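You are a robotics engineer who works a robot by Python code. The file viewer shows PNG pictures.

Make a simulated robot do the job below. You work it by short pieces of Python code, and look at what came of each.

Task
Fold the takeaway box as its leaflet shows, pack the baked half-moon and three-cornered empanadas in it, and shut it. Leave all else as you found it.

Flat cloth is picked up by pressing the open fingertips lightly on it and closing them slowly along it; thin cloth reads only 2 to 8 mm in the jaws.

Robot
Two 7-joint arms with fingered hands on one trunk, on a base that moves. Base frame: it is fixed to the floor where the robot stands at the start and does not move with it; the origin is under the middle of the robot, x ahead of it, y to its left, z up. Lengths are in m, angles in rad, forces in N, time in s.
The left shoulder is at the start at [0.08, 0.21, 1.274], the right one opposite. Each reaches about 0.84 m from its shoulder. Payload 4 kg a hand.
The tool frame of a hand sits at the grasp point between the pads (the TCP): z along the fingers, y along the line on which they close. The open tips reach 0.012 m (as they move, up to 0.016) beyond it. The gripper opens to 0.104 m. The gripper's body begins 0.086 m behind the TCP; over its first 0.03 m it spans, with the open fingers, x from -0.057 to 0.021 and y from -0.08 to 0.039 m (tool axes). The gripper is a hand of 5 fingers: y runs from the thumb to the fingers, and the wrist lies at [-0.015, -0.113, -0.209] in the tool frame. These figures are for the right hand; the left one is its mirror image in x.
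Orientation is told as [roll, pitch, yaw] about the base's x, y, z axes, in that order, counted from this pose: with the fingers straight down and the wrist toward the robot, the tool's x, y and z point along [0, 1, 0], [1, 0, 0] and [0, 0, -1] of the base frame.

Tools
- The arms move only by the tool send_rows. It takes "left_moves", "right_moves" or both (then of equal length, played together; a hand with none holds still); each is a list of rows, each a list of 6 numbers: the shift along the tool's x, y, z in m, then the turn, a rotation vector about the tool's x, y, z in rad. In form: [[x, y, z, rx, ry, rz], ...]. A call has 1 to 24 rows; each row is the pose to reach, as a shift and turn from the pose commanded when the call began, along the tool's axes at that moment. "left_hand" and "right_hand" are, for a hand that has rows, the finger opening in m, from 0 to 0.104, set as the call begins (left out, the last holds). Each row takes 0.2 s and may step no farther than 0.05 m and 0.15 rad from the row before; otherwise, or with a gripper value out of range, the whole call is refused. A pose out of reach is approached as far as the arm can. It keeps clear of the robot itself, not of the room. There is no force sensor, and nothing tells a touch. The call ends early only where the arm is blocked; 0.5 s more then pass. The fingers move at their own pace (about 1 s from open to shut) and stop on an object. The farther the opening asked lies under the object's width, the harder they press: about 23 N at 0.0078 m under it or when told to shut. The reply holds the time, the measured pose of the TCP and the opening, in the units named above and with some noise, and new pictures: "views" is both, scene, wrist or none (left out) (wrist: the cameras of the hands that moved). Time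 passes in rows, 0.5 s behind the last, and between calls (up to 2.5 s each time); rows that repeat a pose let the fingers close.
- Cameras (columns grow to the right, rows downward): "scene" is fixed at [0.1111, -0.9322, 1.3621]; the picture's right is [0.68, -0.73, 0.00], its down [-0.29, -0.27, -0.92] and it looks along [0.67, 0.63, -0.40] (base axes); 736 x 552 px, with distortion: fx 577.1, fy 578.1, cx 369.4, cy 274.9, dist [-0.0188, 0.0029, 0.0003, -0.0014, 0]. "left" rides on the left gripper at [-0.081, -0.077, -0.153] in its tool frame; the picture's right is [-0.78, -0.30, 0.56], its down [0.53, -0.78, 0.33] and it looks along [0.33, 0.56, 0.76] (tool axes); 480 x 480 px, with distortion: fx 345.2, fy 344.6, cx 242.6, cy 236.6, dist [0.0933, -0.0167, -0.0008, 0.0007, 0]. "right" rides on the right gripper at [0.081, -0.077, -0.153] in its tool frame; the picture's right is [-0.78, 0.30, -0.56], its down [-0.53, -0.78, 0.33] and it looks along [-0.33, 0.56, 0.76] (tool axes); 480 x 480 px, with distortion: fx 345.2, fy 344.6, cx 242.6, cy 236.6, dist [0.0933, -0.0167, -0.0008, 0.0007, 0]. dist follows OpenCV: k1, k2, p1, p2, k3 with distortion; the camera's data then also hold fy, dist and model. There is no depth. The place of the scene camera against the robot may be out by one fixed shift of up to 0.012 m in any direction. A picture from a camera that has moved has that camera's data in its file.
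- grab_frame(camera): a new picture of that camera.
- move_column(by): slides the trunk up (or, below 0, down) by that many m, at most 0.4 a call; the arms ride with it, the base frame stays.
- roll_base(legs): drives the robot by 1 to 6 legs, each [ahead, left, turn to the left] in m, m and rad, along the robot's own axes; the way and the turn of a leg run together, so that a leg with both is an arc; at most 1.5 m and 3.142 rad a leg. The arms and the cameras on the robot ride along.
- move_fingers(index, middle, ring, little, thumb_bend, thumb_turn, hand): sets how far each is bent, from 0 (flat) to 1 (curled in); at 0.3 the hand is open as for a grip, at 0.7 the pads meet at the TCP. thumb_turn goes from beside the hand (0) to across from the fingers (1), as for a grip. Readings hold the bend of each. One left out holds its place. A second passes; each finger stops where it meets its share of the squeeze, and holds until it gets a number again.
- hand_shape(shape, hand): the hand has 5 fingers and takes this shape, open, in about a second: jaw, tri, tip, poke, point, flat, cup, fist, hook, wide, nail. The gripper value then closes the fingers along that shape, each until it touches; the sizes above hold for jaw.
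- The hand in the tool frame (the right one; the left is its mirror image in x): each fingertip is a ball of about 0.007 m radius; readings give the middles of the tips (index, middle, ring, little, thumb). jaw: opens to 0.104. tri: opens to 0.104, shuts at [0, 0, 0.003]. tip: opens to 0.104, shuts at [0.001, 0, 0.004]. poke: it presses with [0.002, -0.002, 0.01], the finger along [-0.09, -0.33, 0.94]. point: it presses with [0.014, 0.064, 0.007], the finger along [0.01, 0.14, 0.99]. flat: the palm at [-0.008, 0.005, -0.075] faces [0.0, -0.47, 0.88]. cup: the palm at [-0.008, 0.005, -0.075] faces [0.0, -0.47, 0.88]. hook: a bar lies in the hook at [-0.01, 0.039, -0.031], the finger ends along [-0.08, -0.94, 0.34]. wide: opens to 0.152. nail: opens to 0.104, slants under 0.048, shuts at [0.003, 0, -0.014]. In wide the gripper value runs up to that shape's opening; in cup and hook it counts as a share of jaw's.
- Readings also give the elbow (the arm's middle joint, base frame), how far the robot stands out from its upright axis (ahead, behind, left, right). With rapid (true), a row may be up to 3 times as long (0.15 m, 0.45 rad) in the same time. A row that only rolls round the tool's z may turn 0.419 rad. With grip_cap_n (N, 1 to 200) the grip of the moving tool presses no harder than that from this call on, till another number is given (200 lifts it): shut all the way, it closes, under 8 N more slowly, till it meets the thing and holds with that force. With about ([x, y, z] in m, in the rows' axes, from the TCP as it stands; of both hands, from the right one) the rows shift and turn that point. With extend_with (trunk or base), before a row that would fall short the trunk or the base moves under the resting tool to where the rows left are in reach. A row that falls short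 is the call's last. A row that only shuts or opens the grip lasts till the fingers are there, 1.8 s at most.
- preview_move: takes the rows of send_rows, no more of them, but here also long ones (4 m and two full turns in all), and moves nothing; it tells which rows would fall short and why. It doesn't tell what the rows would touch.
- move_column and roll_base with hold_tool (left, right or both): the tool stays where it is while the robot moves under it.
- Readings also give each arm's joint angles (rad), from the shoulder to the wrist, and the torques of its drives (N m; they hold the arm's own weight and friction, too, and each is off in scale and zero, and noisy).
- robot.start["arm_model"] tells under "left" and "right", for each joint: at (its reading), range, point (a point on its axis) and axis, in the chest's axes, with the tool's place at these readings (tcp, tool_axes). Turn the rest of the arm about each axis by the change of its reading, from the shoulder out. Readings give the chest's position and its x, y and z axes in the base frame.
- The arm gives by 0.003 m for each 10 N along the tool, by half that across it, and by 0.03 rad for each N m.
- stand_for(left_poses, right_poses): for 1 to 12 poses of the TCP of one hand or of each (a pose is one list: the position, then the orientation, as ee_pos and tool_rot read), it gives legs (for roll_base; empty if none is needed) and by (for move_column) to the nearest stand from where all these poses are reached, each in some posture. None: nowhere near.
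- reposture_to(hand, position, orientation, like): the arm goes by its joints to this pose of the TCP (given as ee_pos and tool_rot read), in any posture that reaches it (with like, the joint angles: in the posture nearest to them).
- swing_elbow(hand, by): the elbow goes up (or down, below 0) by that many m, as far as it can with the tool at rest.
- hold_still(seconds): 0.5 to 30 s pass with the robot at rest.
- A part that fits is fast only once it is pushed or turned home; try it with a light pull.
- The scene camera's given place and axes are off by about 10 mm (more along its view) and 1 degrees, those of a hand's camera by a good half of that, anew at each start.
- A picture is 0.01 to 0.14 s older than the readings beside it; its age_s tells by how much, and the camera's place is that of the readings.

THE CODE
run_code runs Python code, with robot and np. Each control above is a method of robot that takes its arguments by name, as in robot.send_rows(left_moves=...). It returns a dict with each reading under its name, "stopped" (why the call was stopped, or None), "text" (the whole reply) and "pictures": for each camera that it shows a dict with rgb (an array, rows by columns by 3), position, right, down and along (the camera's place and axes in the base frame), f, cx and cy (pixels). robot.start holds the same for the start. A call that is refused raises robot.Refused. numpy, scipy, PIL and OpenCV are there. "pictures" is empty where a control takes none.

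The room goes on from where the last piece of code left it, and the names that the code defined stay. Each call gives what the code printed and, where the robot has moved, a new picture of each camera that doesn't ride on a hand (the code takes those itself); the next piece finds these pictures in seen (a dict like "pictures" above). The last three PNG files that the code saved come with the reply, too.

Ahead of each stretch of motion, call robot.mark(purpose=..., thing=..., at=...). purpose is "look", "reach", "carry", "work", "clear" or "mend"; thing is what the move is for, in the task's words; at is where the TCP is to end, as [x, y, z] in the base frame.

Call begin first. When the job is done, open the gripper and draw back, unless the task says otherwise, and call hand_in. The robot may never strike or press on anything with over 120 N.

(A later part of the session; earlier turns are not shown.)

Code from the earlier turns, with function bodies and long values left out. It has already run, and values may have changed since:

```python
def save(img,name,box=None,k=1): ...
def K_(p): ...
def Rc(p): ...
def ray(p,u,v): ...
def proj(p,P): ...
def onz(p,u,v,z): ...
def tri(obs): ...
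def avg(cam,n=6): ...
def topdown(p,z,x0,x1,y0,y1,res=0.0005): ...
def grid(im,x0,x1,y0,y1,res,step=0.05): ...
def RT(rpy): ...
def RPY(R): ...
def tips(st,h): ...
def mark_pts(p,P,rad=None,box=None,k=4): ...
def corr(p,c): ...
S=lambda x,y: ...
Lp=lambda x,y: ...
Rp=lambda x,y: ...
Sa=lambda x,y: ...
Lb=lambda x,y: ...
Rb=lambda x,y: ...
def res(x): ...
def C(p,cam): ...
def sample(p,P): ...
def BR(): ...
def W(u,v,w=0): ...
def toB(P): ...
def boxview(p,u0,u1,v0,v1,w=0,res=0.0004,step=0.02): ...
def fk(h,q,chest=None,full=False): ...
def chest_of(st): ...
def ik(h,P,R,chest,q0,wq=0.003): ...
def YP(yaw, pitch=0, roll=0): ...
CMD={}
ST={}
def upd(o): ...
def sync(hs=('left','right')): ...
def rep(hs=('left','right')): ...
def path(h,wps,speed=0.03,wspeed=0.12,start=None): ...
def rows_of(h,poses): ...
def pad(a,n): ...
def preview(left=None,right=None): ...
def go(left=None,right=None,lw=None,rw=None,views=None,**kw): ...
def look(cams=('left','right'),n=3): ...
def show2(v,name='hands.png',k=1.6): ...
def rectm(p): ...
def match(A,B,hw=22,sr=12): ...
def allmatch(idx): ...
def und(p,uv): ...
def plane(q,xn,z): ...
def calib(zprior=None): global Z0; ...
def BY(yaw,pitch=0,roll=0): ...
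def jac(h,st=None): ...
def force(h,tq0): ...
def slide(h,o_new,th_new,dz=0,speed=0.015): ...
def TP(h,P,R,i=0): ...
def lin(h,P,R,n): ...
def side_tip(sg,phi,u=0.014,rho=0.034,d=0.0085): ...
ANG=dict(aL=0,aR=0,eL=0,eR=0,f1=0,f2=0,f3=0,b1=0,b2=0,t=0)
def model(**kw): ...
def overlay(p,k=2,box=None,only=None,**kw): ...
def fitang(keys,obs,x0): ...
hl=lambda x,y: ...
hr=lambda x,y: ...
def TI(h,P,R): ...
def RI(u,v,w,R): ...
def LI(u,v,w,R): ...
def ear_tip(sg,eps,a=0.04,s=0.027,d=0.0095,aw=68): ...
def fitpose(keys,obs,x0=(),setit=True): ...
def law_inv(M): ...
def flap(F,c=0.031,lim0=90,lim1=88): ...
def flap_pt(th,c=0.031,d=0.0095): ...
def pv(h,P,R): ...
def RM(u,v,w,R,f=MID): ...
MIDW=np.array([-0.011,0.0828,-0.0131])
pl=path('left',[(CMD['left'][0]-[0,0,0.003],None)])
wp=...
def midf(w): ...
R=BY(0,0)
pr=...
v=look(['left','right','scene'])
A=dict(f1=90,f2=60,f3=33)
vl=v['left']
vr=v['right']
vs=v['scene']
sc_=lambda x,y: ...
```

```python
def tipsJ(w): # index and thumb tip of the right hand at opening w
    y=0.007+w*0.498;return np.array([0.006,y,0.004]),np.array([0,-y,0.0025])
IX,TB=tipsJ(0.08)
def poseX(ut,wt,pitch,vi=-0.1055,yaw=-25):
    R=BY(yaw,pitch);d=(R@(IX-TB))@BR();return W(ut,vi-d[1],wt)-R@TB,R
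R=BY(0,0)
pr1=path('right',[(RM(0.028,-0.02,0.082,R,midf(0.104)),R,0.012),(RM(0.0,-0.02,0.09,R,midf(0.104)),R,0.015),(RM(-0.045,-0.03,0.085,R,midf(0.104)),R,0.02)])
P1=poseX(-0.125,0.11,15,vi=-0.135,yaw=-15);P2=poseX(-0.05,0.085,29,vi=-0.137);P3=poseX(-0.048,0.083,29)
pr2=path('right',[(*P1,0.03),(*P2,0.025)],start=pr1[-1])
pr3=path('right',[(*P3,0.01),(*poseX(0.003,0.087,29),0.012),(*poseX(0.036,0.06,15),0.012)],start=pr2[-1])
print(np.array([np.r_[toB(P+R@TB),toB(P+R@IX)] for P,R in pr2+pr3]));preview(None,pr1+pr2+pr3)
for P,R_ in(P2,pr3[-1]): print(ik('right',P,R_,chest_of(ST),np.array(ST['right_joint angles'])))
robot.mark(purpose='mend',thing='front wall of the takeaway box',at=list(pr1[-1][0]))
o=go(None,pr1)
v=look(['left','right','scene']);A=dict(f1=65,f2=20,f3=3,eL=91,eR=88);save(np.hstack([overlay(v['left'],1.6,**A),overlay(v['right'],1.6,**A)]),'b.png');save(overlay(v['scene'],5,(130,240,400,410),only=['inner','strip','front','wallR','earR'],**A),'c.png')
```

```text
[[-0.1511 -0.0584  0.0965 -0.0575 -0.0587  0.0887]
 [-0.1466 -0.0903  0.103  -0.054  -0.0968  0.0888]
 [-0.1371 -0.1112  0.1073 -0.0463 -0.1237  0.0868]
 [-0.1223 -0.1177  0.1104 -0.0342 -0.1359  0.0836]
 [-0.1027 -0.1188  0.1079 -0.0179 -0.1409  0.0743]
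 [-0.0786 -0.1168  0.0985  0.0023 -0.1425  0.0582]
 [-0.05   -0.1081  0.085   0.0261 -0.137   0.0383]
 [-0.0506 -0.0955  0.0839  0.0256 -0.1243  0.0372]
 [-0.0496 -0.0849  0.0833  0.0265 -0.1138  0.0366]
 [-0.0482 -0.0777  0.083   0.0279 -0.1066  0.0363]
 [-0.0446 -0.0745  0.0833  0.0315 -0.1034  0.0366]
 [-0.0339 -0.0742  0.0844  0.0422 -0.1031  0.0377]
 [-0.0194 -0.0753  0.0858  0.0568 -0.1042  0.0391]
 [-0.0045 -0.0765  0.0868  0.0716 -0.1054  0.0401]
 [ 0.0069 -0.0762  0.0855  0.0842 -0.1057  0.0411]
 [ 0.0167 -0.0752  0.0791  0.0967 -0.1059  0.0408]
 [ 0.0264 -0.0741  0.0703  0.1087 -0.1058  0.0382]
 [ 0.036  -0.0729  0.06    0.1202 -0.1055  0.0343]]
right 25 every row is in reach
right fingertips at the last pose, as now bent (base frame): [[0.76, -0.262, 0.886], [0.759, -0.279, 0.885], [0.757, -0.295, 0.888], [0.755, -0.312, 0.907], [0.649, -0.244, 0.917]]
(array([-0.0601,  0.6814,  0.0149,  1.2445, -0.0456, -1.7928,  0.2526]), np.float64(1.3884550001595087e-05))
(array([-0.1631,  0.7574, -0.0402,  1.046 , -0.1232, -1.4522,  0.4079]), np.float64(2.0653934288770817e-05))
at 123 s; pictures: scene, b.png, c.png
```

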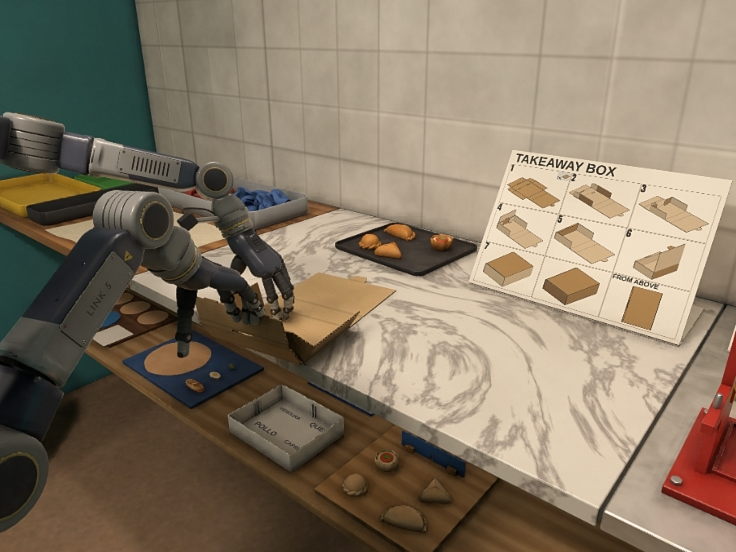

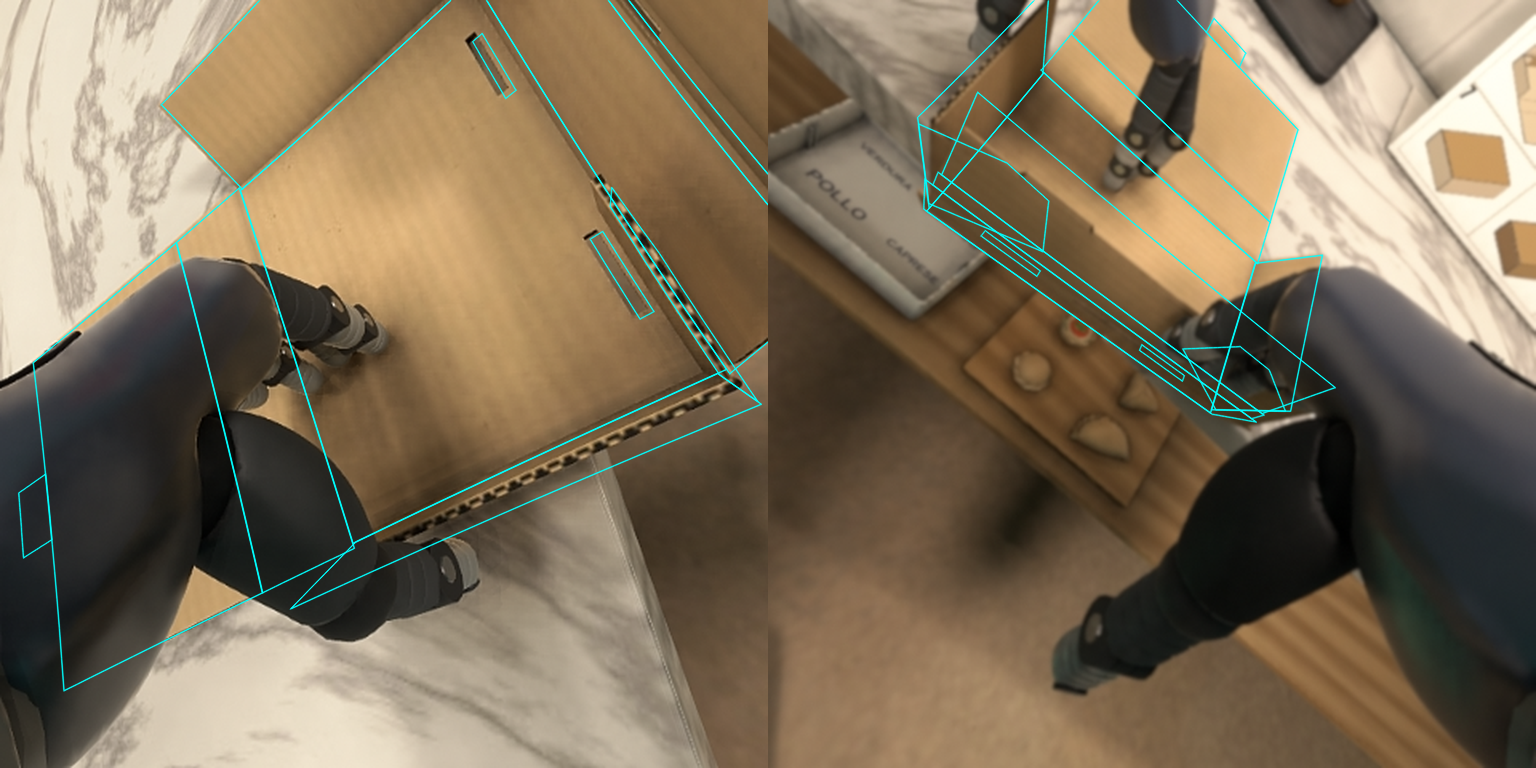

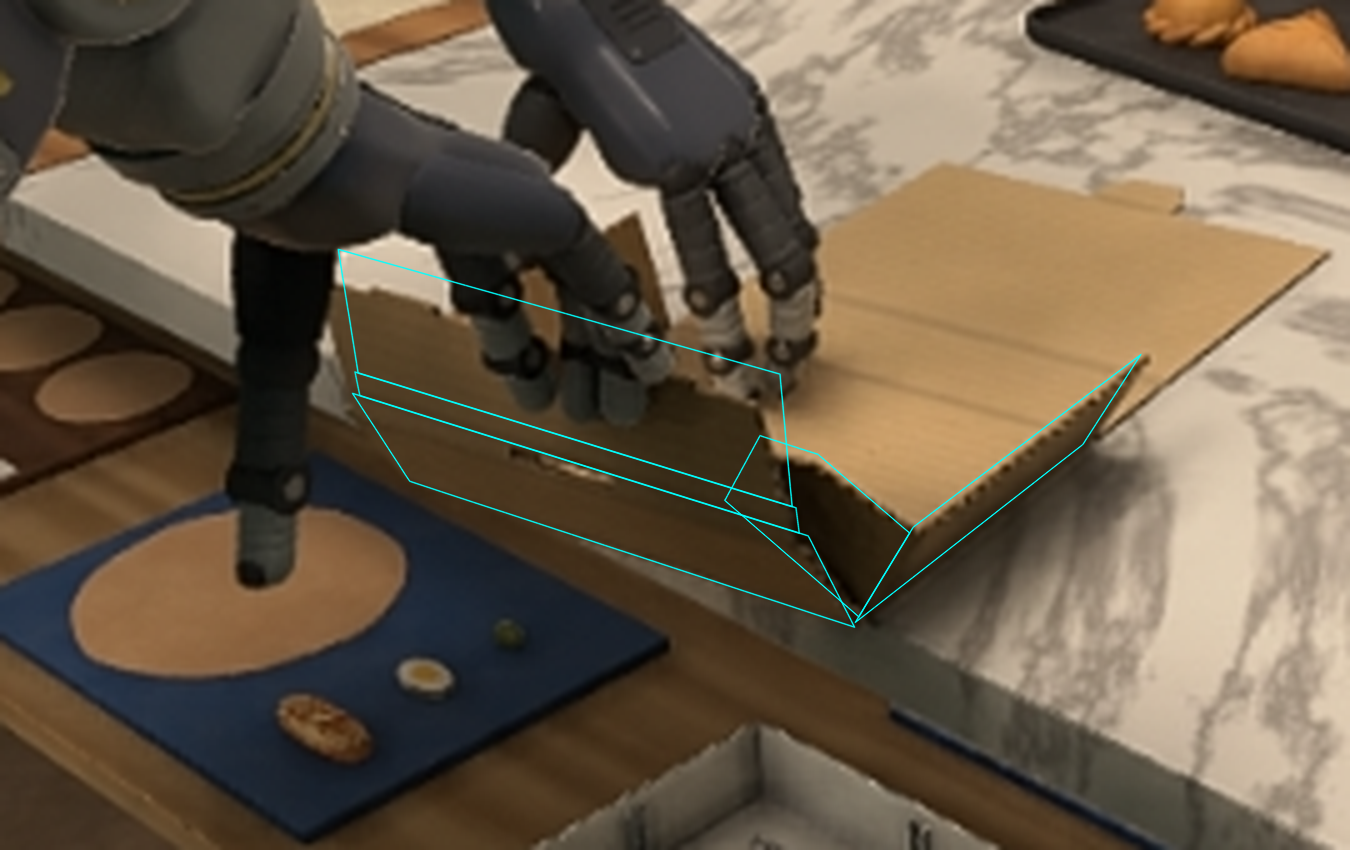

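```python
vl=v['left'];vr=v['right'];vs=v['scene']
fitpose(['aL','aR'],[(vl,'slot-1',1,hl(476,33)),(vl,'slot-1',2,hl(466,40)),(vl,'slot-1',3,hl(499,98)),(vl,'slot1',0,hl(597,231)),(vl,'slot1',3,hl(584,238)),(vl,'wallR',2,hl(157,103)),(vl,'wallL',1,hl(741,383)),(vl,'base',2,hl(237,186)),(vr,'wallL',1,hr(931,119)),(vs,'wallR',2,sc_(1150,356)),(vs,'lid',2,sc_(1331,256)),(vs,'wallL',2,sc_(637,213))],[72,58])
R=BY(0,0)
P0=(RM(-0.078,-0.05,0.08,R,midf(0.09)),R)
P1=poseX(-0.125,0.09,18,vi=-0.135,yaw=-32);P2=poseX(-0.045,0.08,29,vi=-0.137,yaw=-42);P3=poseX(-0.04,0.083,29,vi=-0.104)
pr2=path('right',[(*P0,0.025),(*P1,0.03),(*P2,0.02),(*P3,0.008)])
print(np.array([np.r_[toB(P+R@TB),toB(P+R@IX)] for P,R in pr2]));preview(None,pr2)
```

```text
o [ 0.6122 -0.185   0.8519] th 12.82 {'aL': np.float64(72.8), 'aR': np.float64(58.8)} [ 0.6 -0.2  1.   0.6  0.8 -0.4 -0.6 -1.  -0.3 -0.6  1.   0.3 -0.7  1.2  0.1  2.2  0.1  2.3 -0.4 -0.2  0.9 -0.4  0.  -0.3]
[[-0.1732 -0.0332  0.0828 -0.0795 -0.0272  0.0813]
 [-0.1776 -0.0462  0.0824 -0.0839 -0.0461  0.0777]
 [-0.1743 -0.0592  0.0839 -0.0814 -0.0685  0.0739]
 [-0.1659 -0.0723  0.0858 -0.0751 -0.0907  0.0704]
 [-0.1537 -0.0837  0.0876 -0.0662 -0.1107  0.0669]
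 [-0.1388 -0.0912  0.0892 -0.0558 -0.1265  0.0632]
 [-0.1226 -0.0934  0.09   -0.0447 -0.1356  0.0589]
 [-0.101  -0.0942  0.0875 -0.0264 -0.1389  0.0522]
 [-0.0755 -0.0933  0.0832 -0.0045 -0.1402  0.0435]
 [-0.0538 -0.0905  0.0799  0.0134 -0.1392  0.0361]
 [-0.0444 -0.0865  0.08    0.0212 -0.1347  0.0333]
 [-0.0424 -0.0837  0.0802  0.0273 -0.1258  0.0335]
 [-0.0408 -0.0798  0.081   0.0324 -0.1155  0.0343]
 [-0.04   -0.0751  0.083   0.0361 -0.104   0.0363]]
right 14 every row is in reach
right fingertips at the last pose, as now bent (base frame): [[0.679, -0.281, 0.885], [0.677, -0.298, 0.883], [0.676, -0.314, 0.886], [0.679, -0.331, 0.904], [0.578, -0.265, 0.942]]
at 123 s; pictures: scene
```

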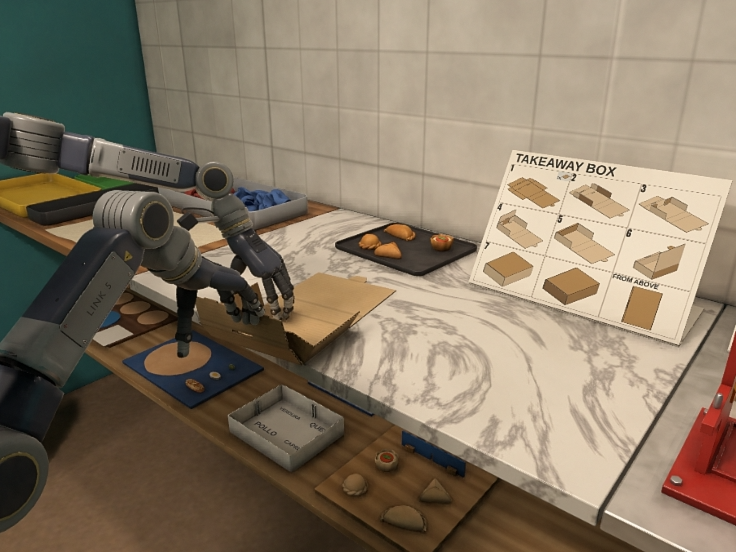

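```python
robot.mark(purpose='work',thing='side wall of the takeaway box',at=list(pr2[-1][0]))
o=go(None,pr2,rw=0.08)
o=upd(robot.move_fingers(thumb_bend=0.6,hand='left'));rep();print(toB(tips(ST,'left'))[[0,1,4]],toB(tips(ST,'right')))
v=look(['left','right','scene']);A=dict(f1=65,f2=25,f3=3,eL=91,eR=88,aL=88,aR=88);save(np.hstack([overlay(v['left'],1.6,**A),overlay(v['right'],1.6,**A)]),'b.png');save(overlay(v['scene'],5,(130,240,400,410),only=['inner','strip','front','wallR','earR'],**A),'c.png')
```

```text
left pos [ 0.6903 -0.0782  0.8738] box [0.0999 0.0868 0.0219] err mm [ 0.7 -1.6  8.4] rot err [-0.032 -0.018  0.003] w 0.0676 
   bend [0.3, 0.27, 0.3, 0.34, 0.56, 0.98] q [0.288, 1.243, -1.658, 0.82, 1.745, -0.946, -0.873] tq [-1.75, 8.01, 0.29, 0.1, -0.66, -0.04, 0.03]
right pos [ 0.6302 -0.2756  0.916 ] box [-0.0025 -0.0923  0.0641] err mm [-0.9  0.4  1.6] rot err [-0.004 -0.001 -0.   ] w 0.0774 
   bend [0.41, 0.4, 0.39, 0.42, 0.4, 0.99] q [-0.133, 0.691, 0.002, 1.236, -0.054, -1.794, 0.332] tq [-0.88, 12.95, 0.59, 6.0, 0.14, 0.48, -0.1]
[[0.098  0.0292 0.0083]
 [0.1161 0.0236 0.0092]
 [0.093  0.1103 0.0236]] [[ 0.0336 -0.1031  0.0394]
 [ 0.0279 -0.1186  0.0394]
 [ 0.0233 -0.1344  0.0412]
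 [ 0.0224 -0.1499  0.0546]
 [-0.041  -0.075   0.0837]]
at 127 s; pictures: scene, b.png, c.png
```

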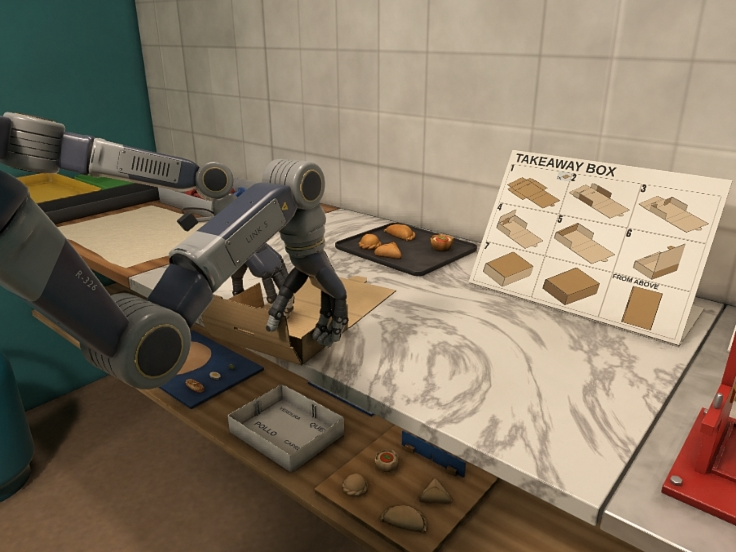

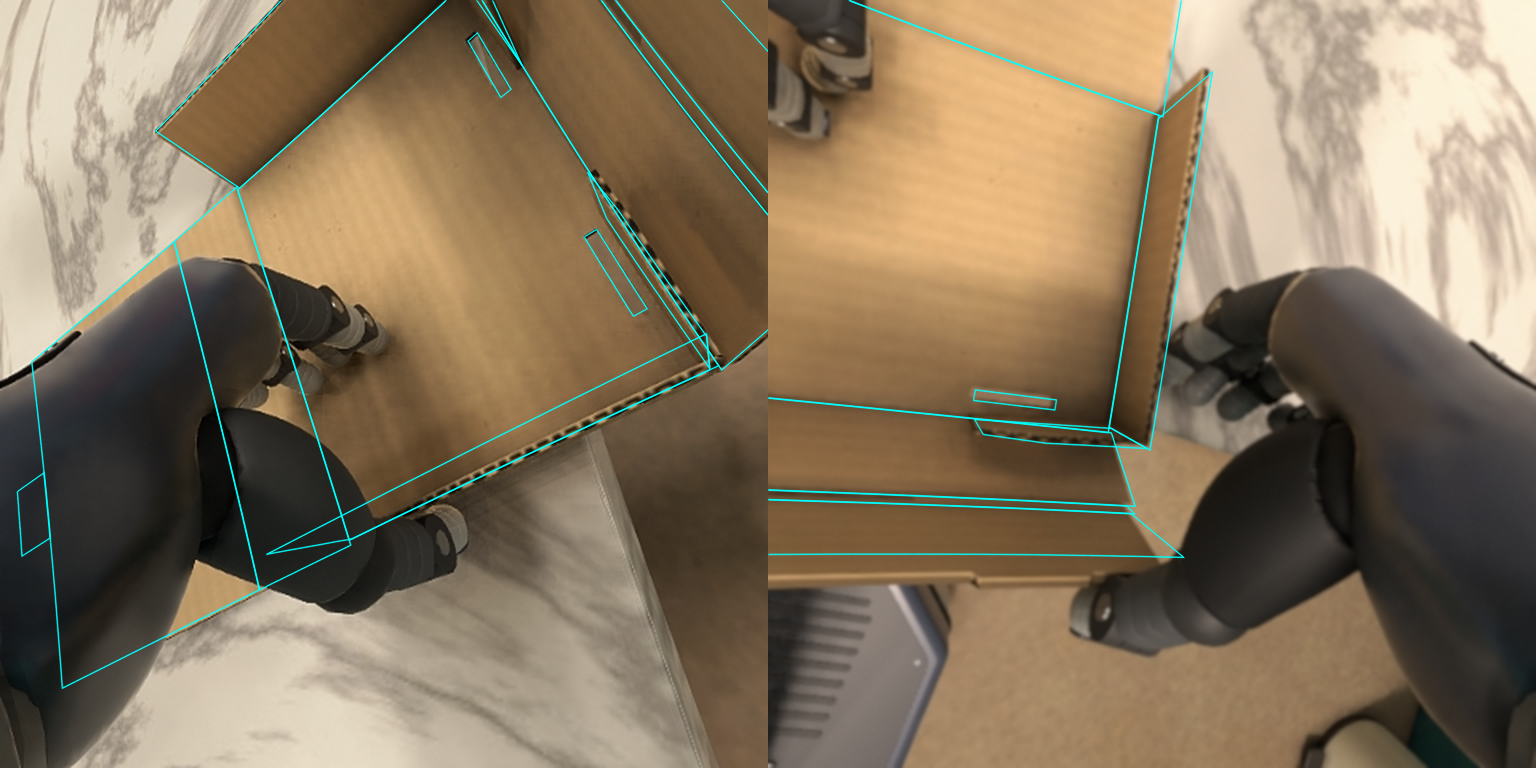

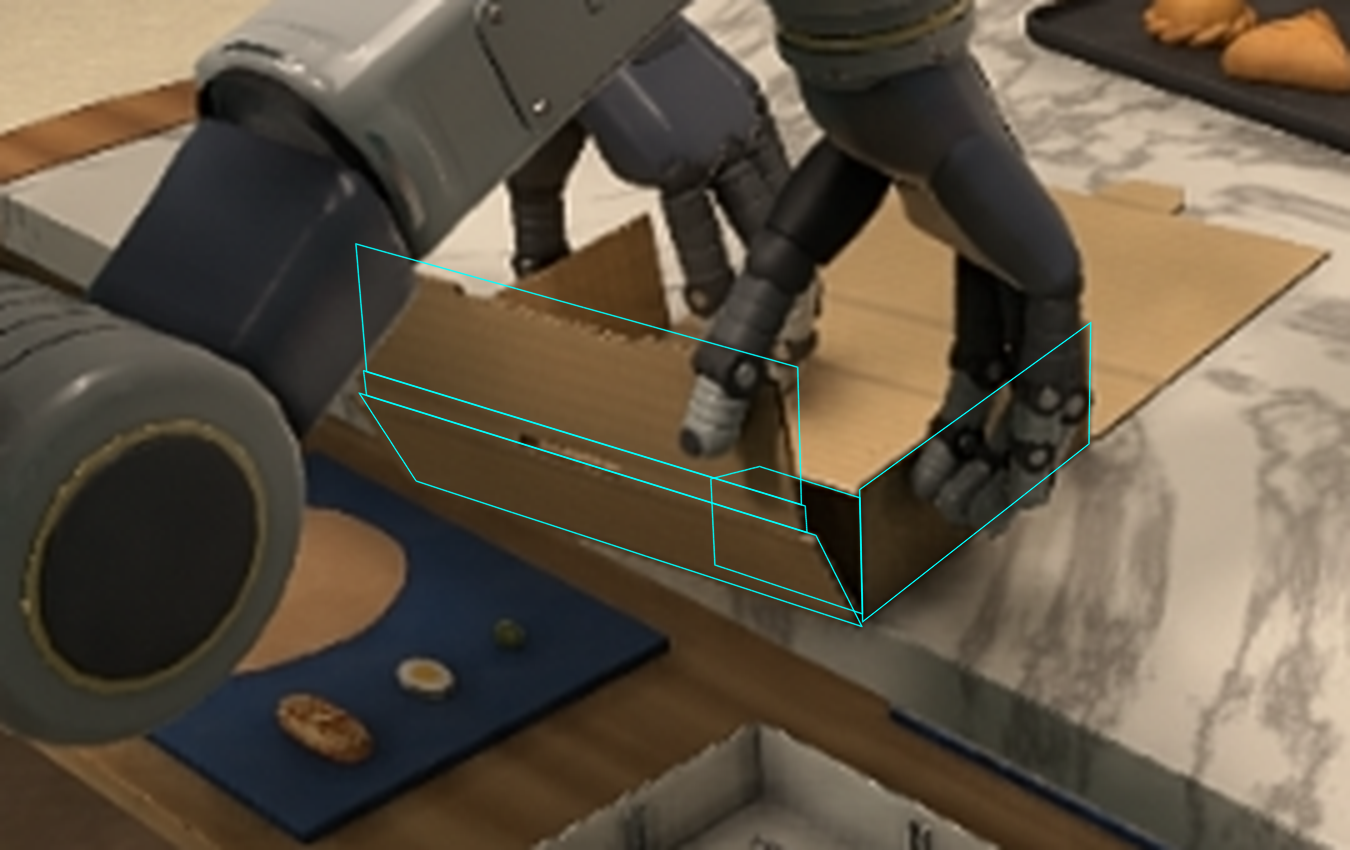

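```python
o=upd(robot.move_fingers(thumb_bend=0.65,hand='left'))
pr=path('right',[(*poseX(0.0,0.087,29,vi=-0.104),0.012),(*poseX(0.019,0.083,28,vi=-0.104),0.01)])
robot.mark(purpose='work',thing='inner wall of the takeaway box',at=list(pr[-1][0]))
o=go(None,pr);rep();print(toB(tips(ST,'left'))[[0,1,4]],toB(tips(ST,'right')))
ANG.update(eL=91,eR=90,aL=88,aR=88)
v=look(['left','right','scene']);A=dict(f1=90,f2=40,f3=8);save(np.hstack([overlay(v['left'],1.6,**A),overlay(v['right'],1.6,**A)]),'b.png');save(overlay(v['scene'],5,(130,240,400,410),only=['inner','strip','front','wallR','earR'],**A),'c.png')
```

```text
left pos [ 0.6903 -0.0753  0.8738] box [0.1005 0.0896 0.0219] err mm [0.7 1.3 8.4] rot err [-0.031 -0.02   0.003] w 0.0557 
   bend [0.3, 0.24, 0.3, 0.34, 0.67, 0.99] q [0.291, 1.241, -1.658, 0.822, 1.745, -0.942, -0.874] tq [-2.75, 8.5, 0.85, 0.73, -0.25, 0.18, 0.07]
right pos [ 0.6876 -0.2639  0.9167] box [ 0.056  -0.0937  0.0648] err mm [-1.3 -1.2  1.6] rot err [-0.001  0.002 -0.002] w 0.0754 
   bend [0.42, 0.42, 0.47, 0.47, 0.41, 0.99] q [-0.141, 0.874, 0.002, 0.925, -0.056, -1.653, 0.353] tq [-2.25, 16.41, 0.42, 6.17, 0.91, 1.21, 0.07]
[[0.0986 0.032  0.0083]
 [0.1173 0.0227 0.0086]
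 [0.0958 0.102  0.0217]] [[ 0.0924 -0.1052  0.0399]
 [ 0.0847 -0.1186  0.0407]
 [ 0.0755 -0.1319  0.0472]
 [ 0.0734 -0.148   0.0562]
 [ 0.0162 -0.0765  0.084 ]]
at 130 s; pictures: scene, b.png, c.png
```

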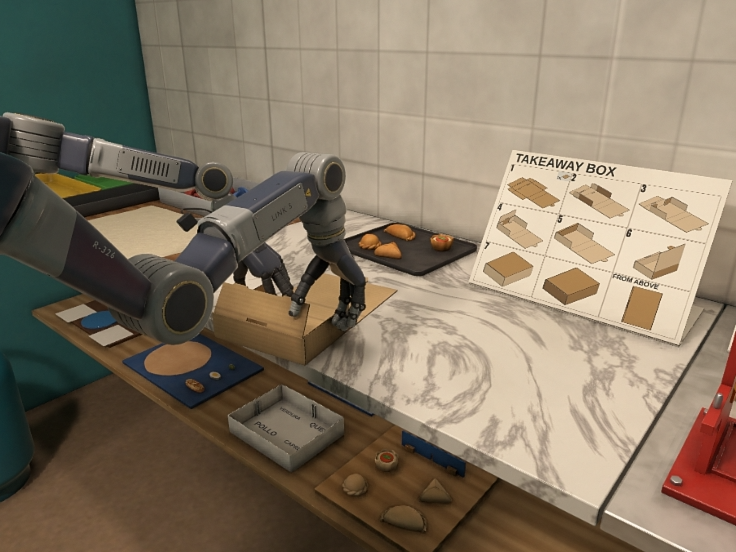

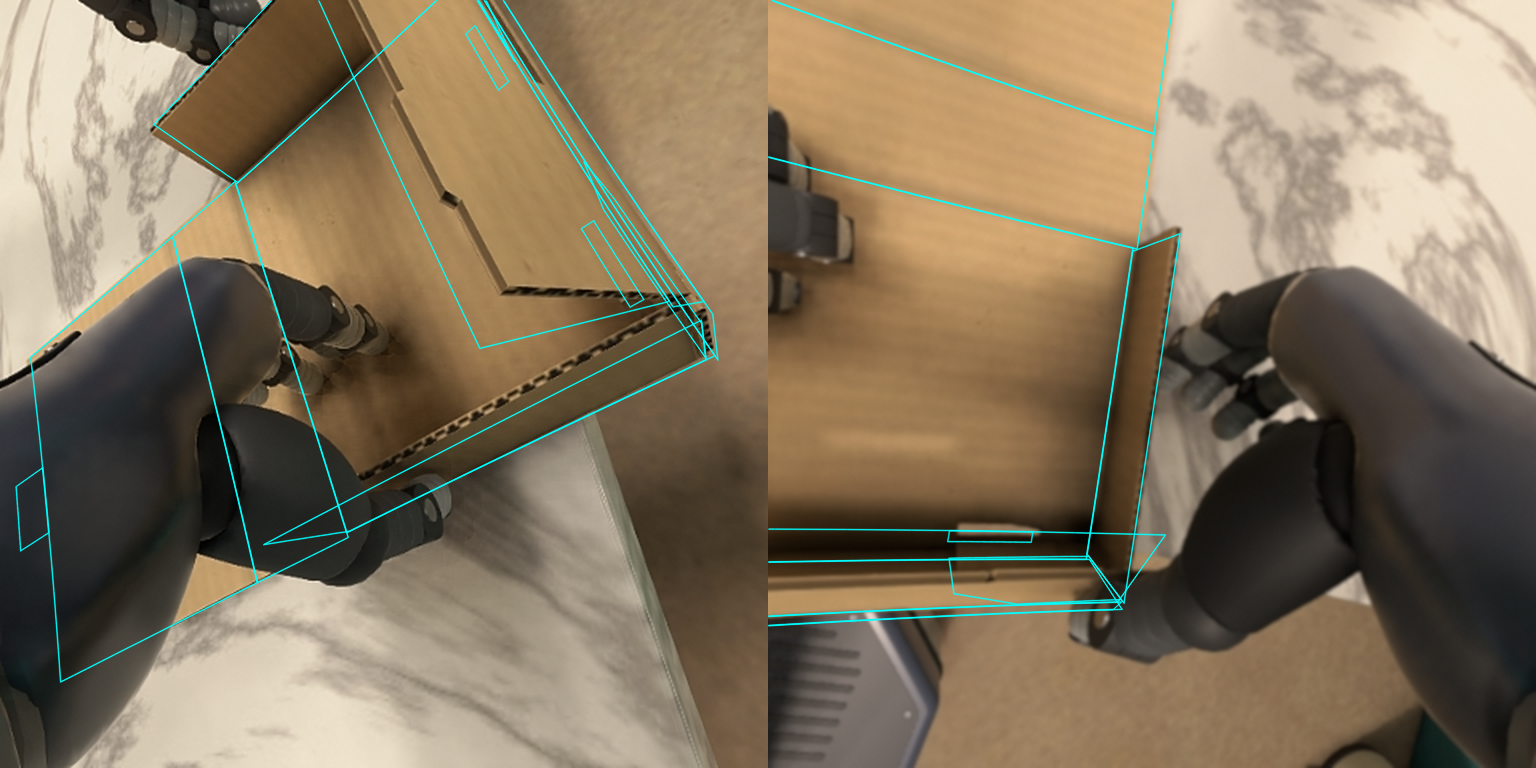

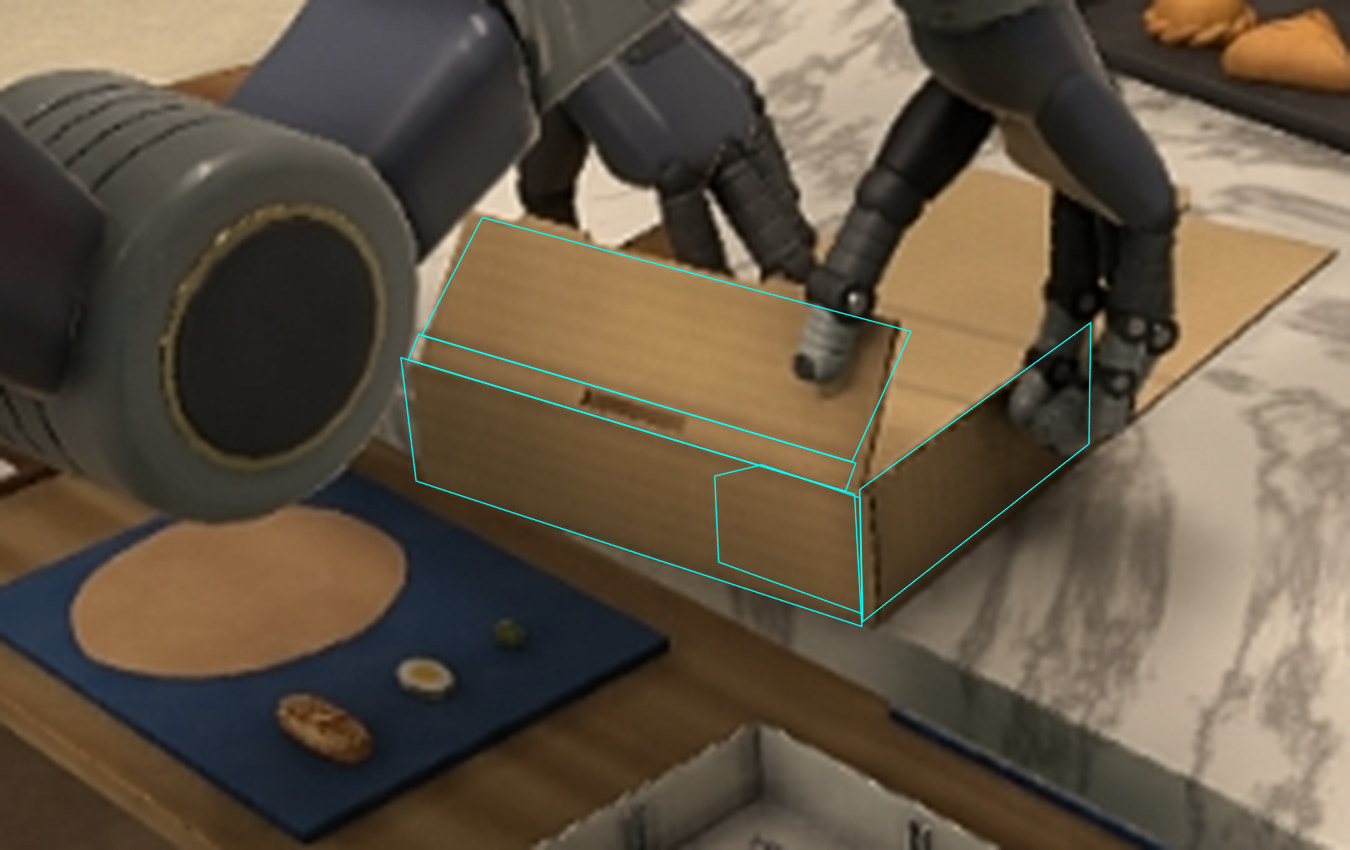

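```python
pr=path('right',[(*poseX(0.033,0.073,22,vi=-0.104),0.008),(*poseX(0.04,0.059,15,vi=-0.104),0.007)])
robot.mark(purpose='work',thing='inner wall of the takeaway box',at=list(pr[-1][0]))
o=go(None,pr);rep();print(toB(tips(ST,'left'))[[0,1,4]],toB(tips(ST,'right')))
v=look(['left','right','scene']);A=dict(f1=90,f2=75,f3=12);save(np.hstack([overlay(v['left'],1.6,**A),overlay(v['right'],1.6,**A)]),'b.png');save(overlay(v['scene'],5,(130,240,400,410),only=['inner','strip','front','wallR','earR'],**A),'c.png')
```

```text
left pos [ 0.6908 -0.0767  0.873 ] box [0.1007 0.0881 0.0211] err mm [ 1.2 -0.1  7.6] rot err [-0.029 -0.019  0.003] w 0.0566 
   bend [0.3, 0.24, 0.3, 0.34, 0.65, 0.99] q [0.286, 1.243, -1.658, 0.815, 1.745, -0.944, -0.874] tq [-2.08, 7.62, 0.72, 0.87, -0.18, -0.16, 0.03]
right pos [ 0.7087 -0.257   0.9065] box [ 0.0781 -0.0916  0.0546] err mm [-3.2 -1.6  5.3] rot err [ 0.001  0.007 -0.006] w 0.0774 
   bend [0.42, 0.42, 0.46, 0.47, 0.39, 1.0] q [-0.164, 0.771, -0.038, 1.044, -0.124, -1.471, 0.41] tq [-2.29, 12.13, 0.13, 3.97, 0.77, 1.49, 0.13]
[[0.0988 0.0306 0.0074]
 [0.1174 0.0212 0.0076]
 [0.095  0.1    0.0212]] [[ 0.1186 -0.1052  0.0386]
 [ 0.1107 -0.1185  0.0391]
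 [ 0.0989 -0.1309  0.0436]
 [ 0.0961 -0.1464  0.0547]
 [ 0.0318 -0.0743  0.0664]]
at 131 s; pictures: scene, b.png, c.png
```

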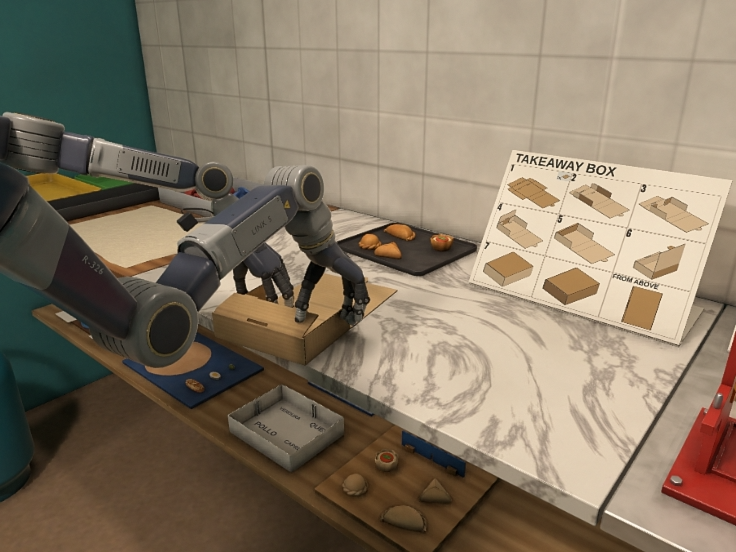

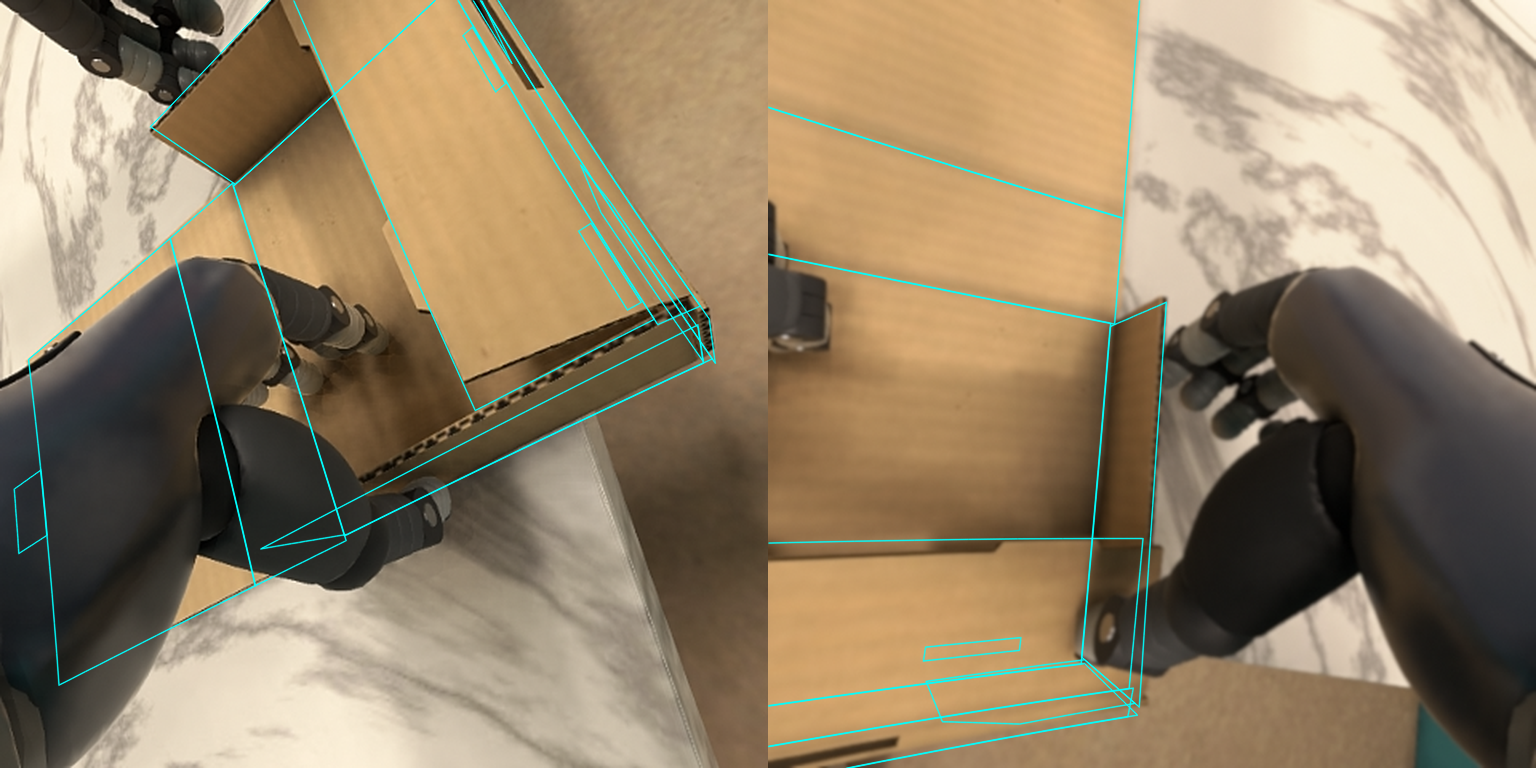

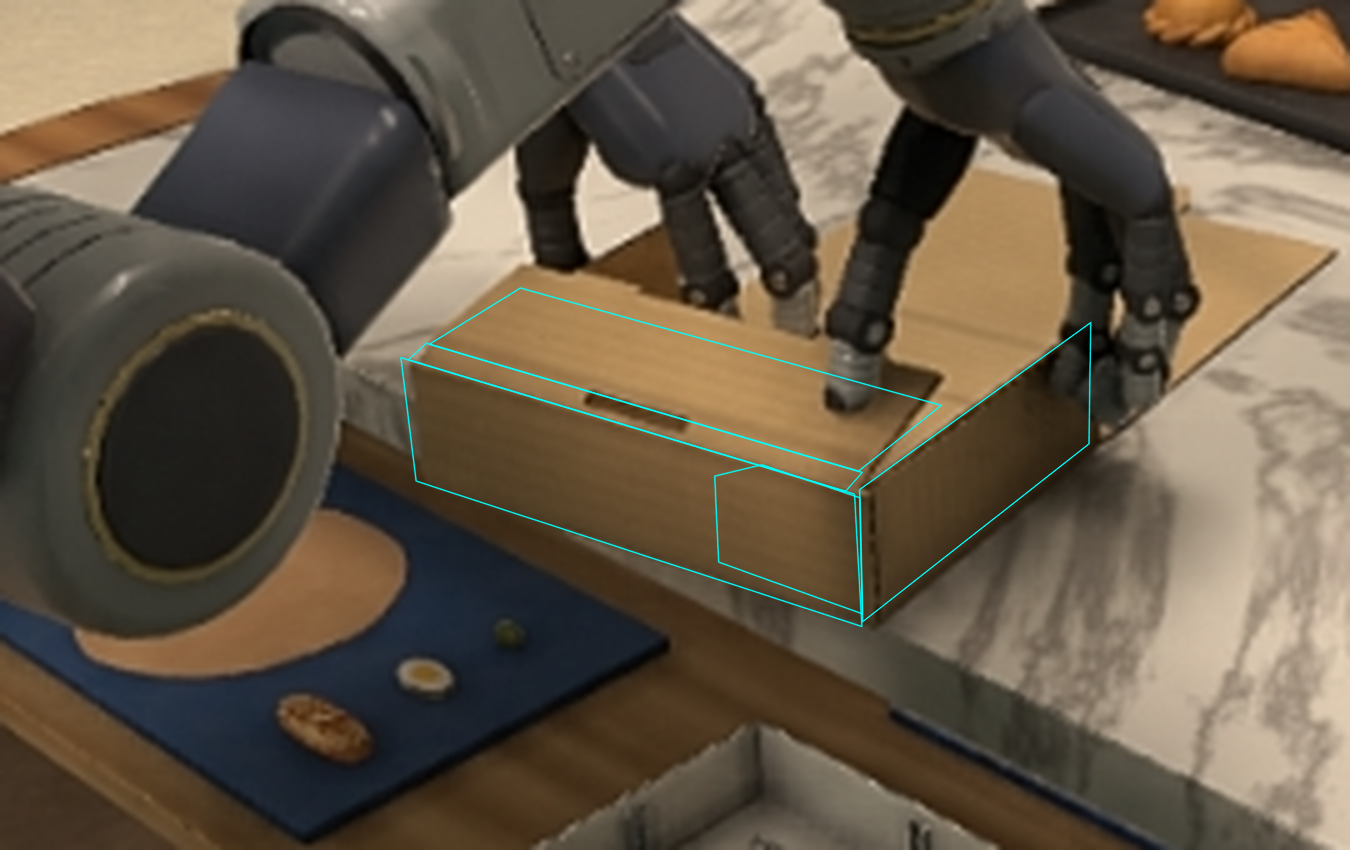

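```python
o=upd(robot.move_fingers(thumb_bend=0.59,hand='left'))
pr=path('right',[(*poseX(0.046,0.049,12,vi=-0.105),0.005),(*poseX(0.047,0.039,8,vi=-0.106),0.005)])
robot.mark(purpose='work',thing='inner wall of the takeaway box',at=list(pr[-1][0]))
o=go(None,pr);rep();print(toB(tips(ST,'left'))[[0,1,4]],toB(tips(ST,'right')))
v=look(['left','right','scene']);A=dict(f1=90,f2=85,f3=25);save(np.hstack([overlay(v['left'],1.6,**A),overlay(v['right'],1.6,**A)]),'b.png');save(overlay(v['scene'],5,(130,240,400,410),only=['inner','strip','front','wallR','earR'],**A),'c.png')
```

```text
left pos [ 0.6909 -0.0778  0.8739] box [0.1005 0.0871 0.022 ] err mm [ 1.3 -1.2  8.5] rot err [-0.027 -0.015  0.005] w 0.0647 
   bend [0.3, 0.25, 0.3, 0.34, 0.59, 0.99] q [0.286, 1.243, -1.66, 0.819, 1.744, -0.944, -0.869] tq [-0.94, 9.05, 0.44, 0.52, -0.5, -0.31, 0.0]
right pos [ 0.7192 -0.2533  0.8923] box [ 0.0892 -0.0904  0.0404] err mm [-0.5  1.6  5.5] rot err [ 0.003  0.004 -0.002] w 0.0771 
   bend [0.41, 0.4, 0.39, 0.42, 0.4, 0.99] q [-0.175, 0.691, -0.065, 1.101, -0.173, -1.337, 0.454] tq [-1.27, 10.72, 0.46, 4.72, 0.04, 0.55, -0.06]
[[0.0988 0.0295 0.0082]
 [0.1186 0.0214 0.01  ]
 [0.096  0.1079 0.0232]] [[ 0.1313 -0.1041  0.0303]
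 [ 0.1246 -0.1191  0.0294]
 [ 0.1218 -0.1351  0.0334]
 [ 0.1136 -0.1471  0.0477]
 [ 0.0473 -0.0714  0.0433]]
at 134 s; pictures: scene, b.png, c.png
```

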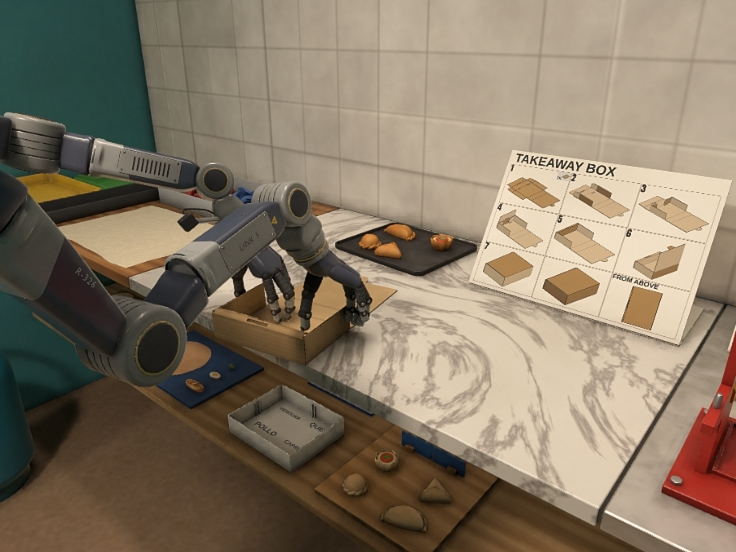

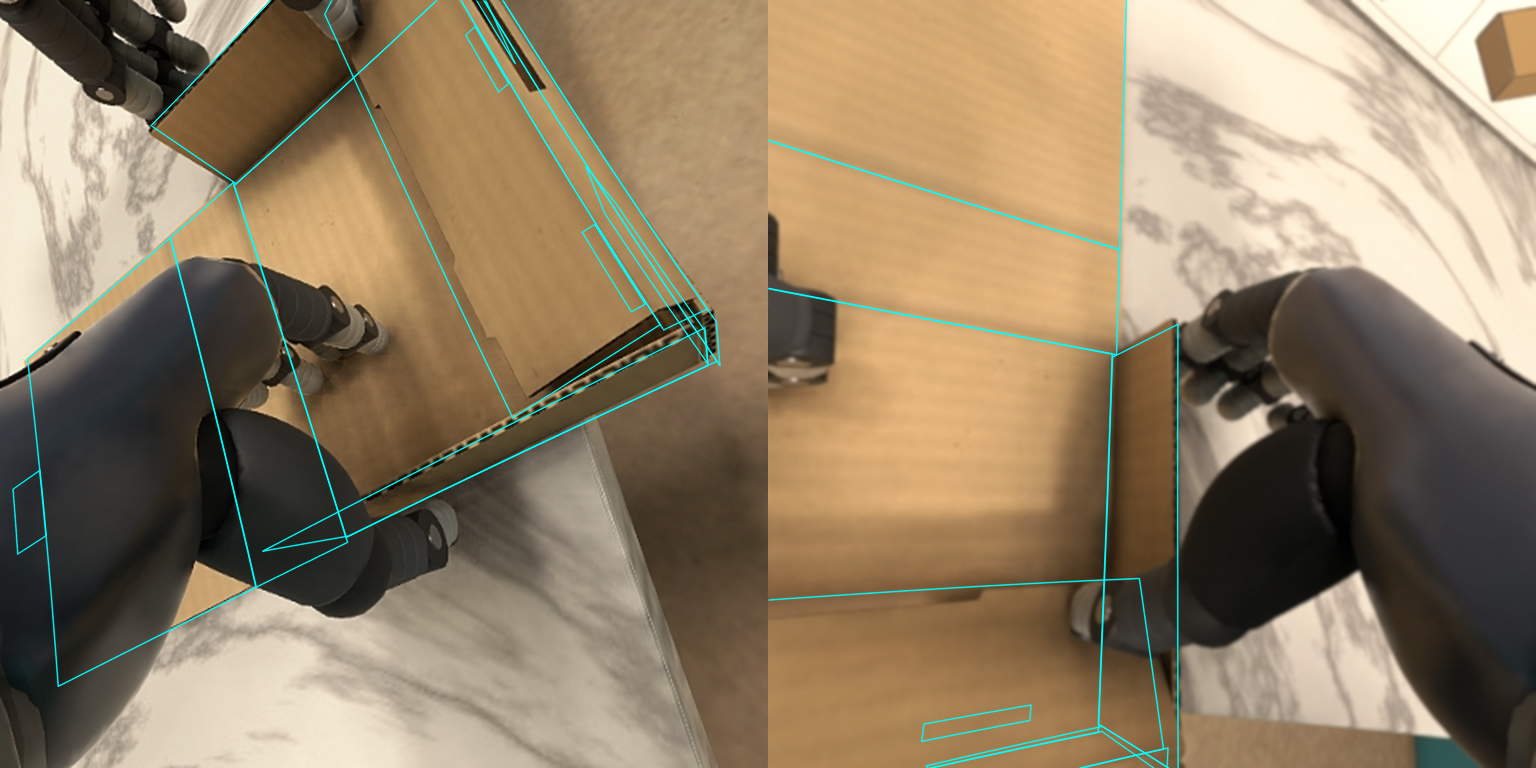

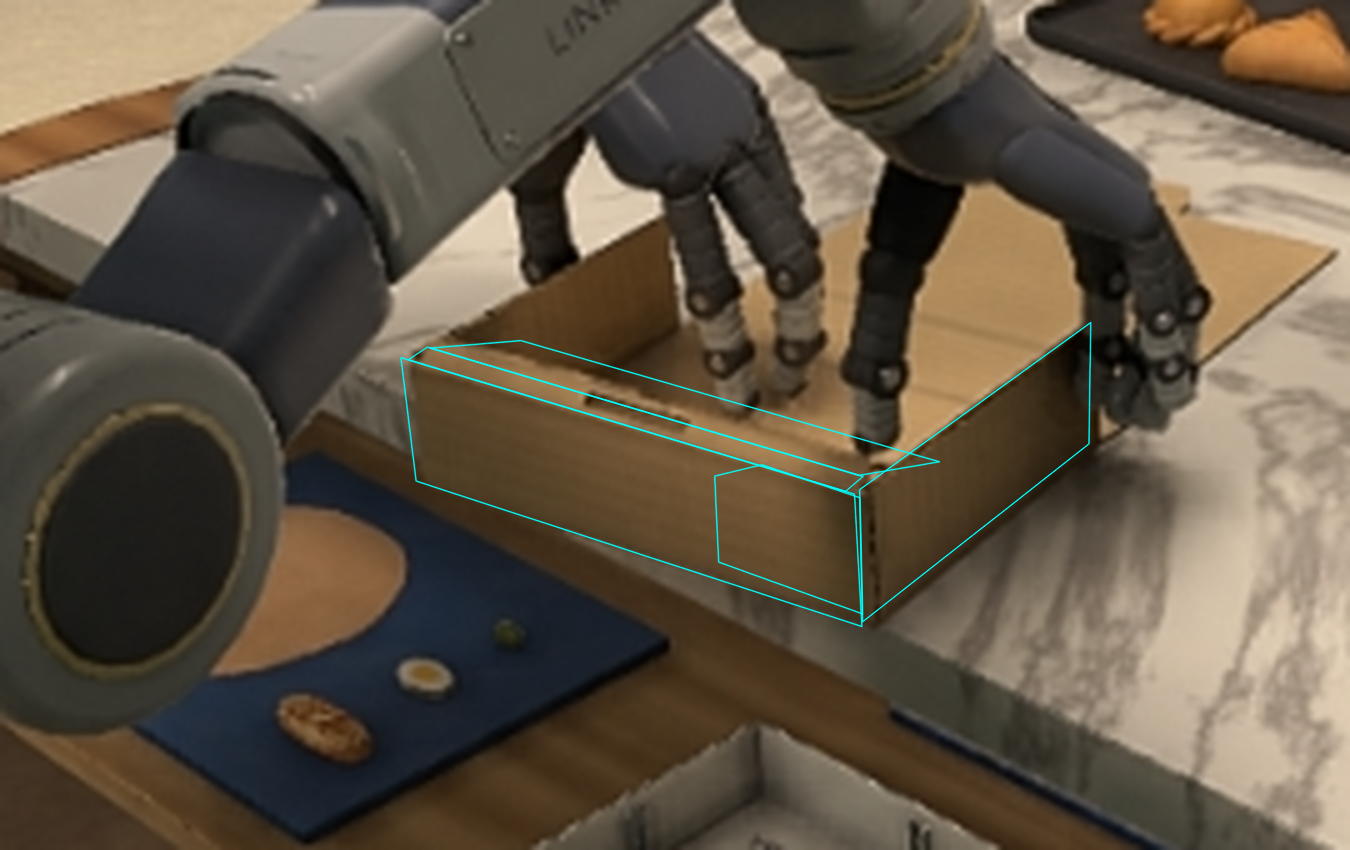

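```python
vl=v['left'];vr=v['right'];vs=v['scene']
fitpose(['f2','f3','aL','aR'],[(vl,'inner',3,hl(530,397)),(vl,'strip',3,hl(662,307)),(vl,'wallR',2,hl(150,130)),(vl,'base',2,hl(234,185)),(vr,'base',2,hr(1113,354)),(vr,'wallR',2,hr(1174,319)),(vs,'lid',2,sc_(1338,253)),(vs,'wallL',2,sc_(668,212)),(vs,'base',1,sc_(868,628)),(vl,'front',3,hl(712,310)),(vl,'base',0,hl(714,360))],[80,40,88,88]) if ANG.update(f1=90) is None else 0
P,R_,pts=fk('right',ST['right_joint angles'],chest_of(ST),True);print('elbow',toB(pts[3][0]),'wrist',toB(pts[5][0]))
def camB(P,R,h): return toB(P+R@np.array([0.081 if h=='right' else -0.081,-0.077,-0.153]))
print('rcam',camB(*CMD['right'],'right'))
Rp_=BY(-10,-10)
LM=lambda w:midf(w)*[-1,1,1]
Pt=W(0.043,0.042,0.052)-Rp_@LM(0.05)
print('lcam',camB(Pt,Rp_,'left'),'lwrist',toB(Pt+Rp_@np.array([0.015,-0.113,-0.209])))
pl=path('left',[(CMD['left'][0]+[0,0,0.06],None,0.025),(W(0.06,0.08,0.11),BY(-50,5),0.03),(Pt+[0,0,0.04],Rp_,0.03),(Pt,Rp_,0.015)])
preview(pl)
```

```text
o [ 0.6131 -0.1875  0.8519] th 13.17 {'f2': np.float64(49.7), 'f3': np.float64(71.1), 'aL': np.float64(89.1), 'aR': np.float64(92.1)} [ 0.5  3.2  2.3  0.9  0.1 -0.3 -1.5 -0.8  1.6 -1.2 -0.4  0.9 -0.1  0.1 -0.1  0.5 -0.4 -0.5 -1.2  0.8 -1.2 -4.3]
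elbow [-0.2823 -0.0699  0.1795] wrist [ 0.006  -0.0664  0.2646]
rcam [0.0734 0.0067 0.1972]
lcam [-0.1055 -0.0252  0.1881] lwrist [-0.1333  0.0772  0.237 ]
left 17 every row is in reach
left fingertips at the last pose, as now bent (base frame): [[0.671, -0.153, 0.91], [0.679, -0.133, 0.915], [0.669, -0.119, 0.913], [0.661, -0.105, 0.93], [0.592, -0.154, 0.897]]
at 134 s; pictures: scene
```

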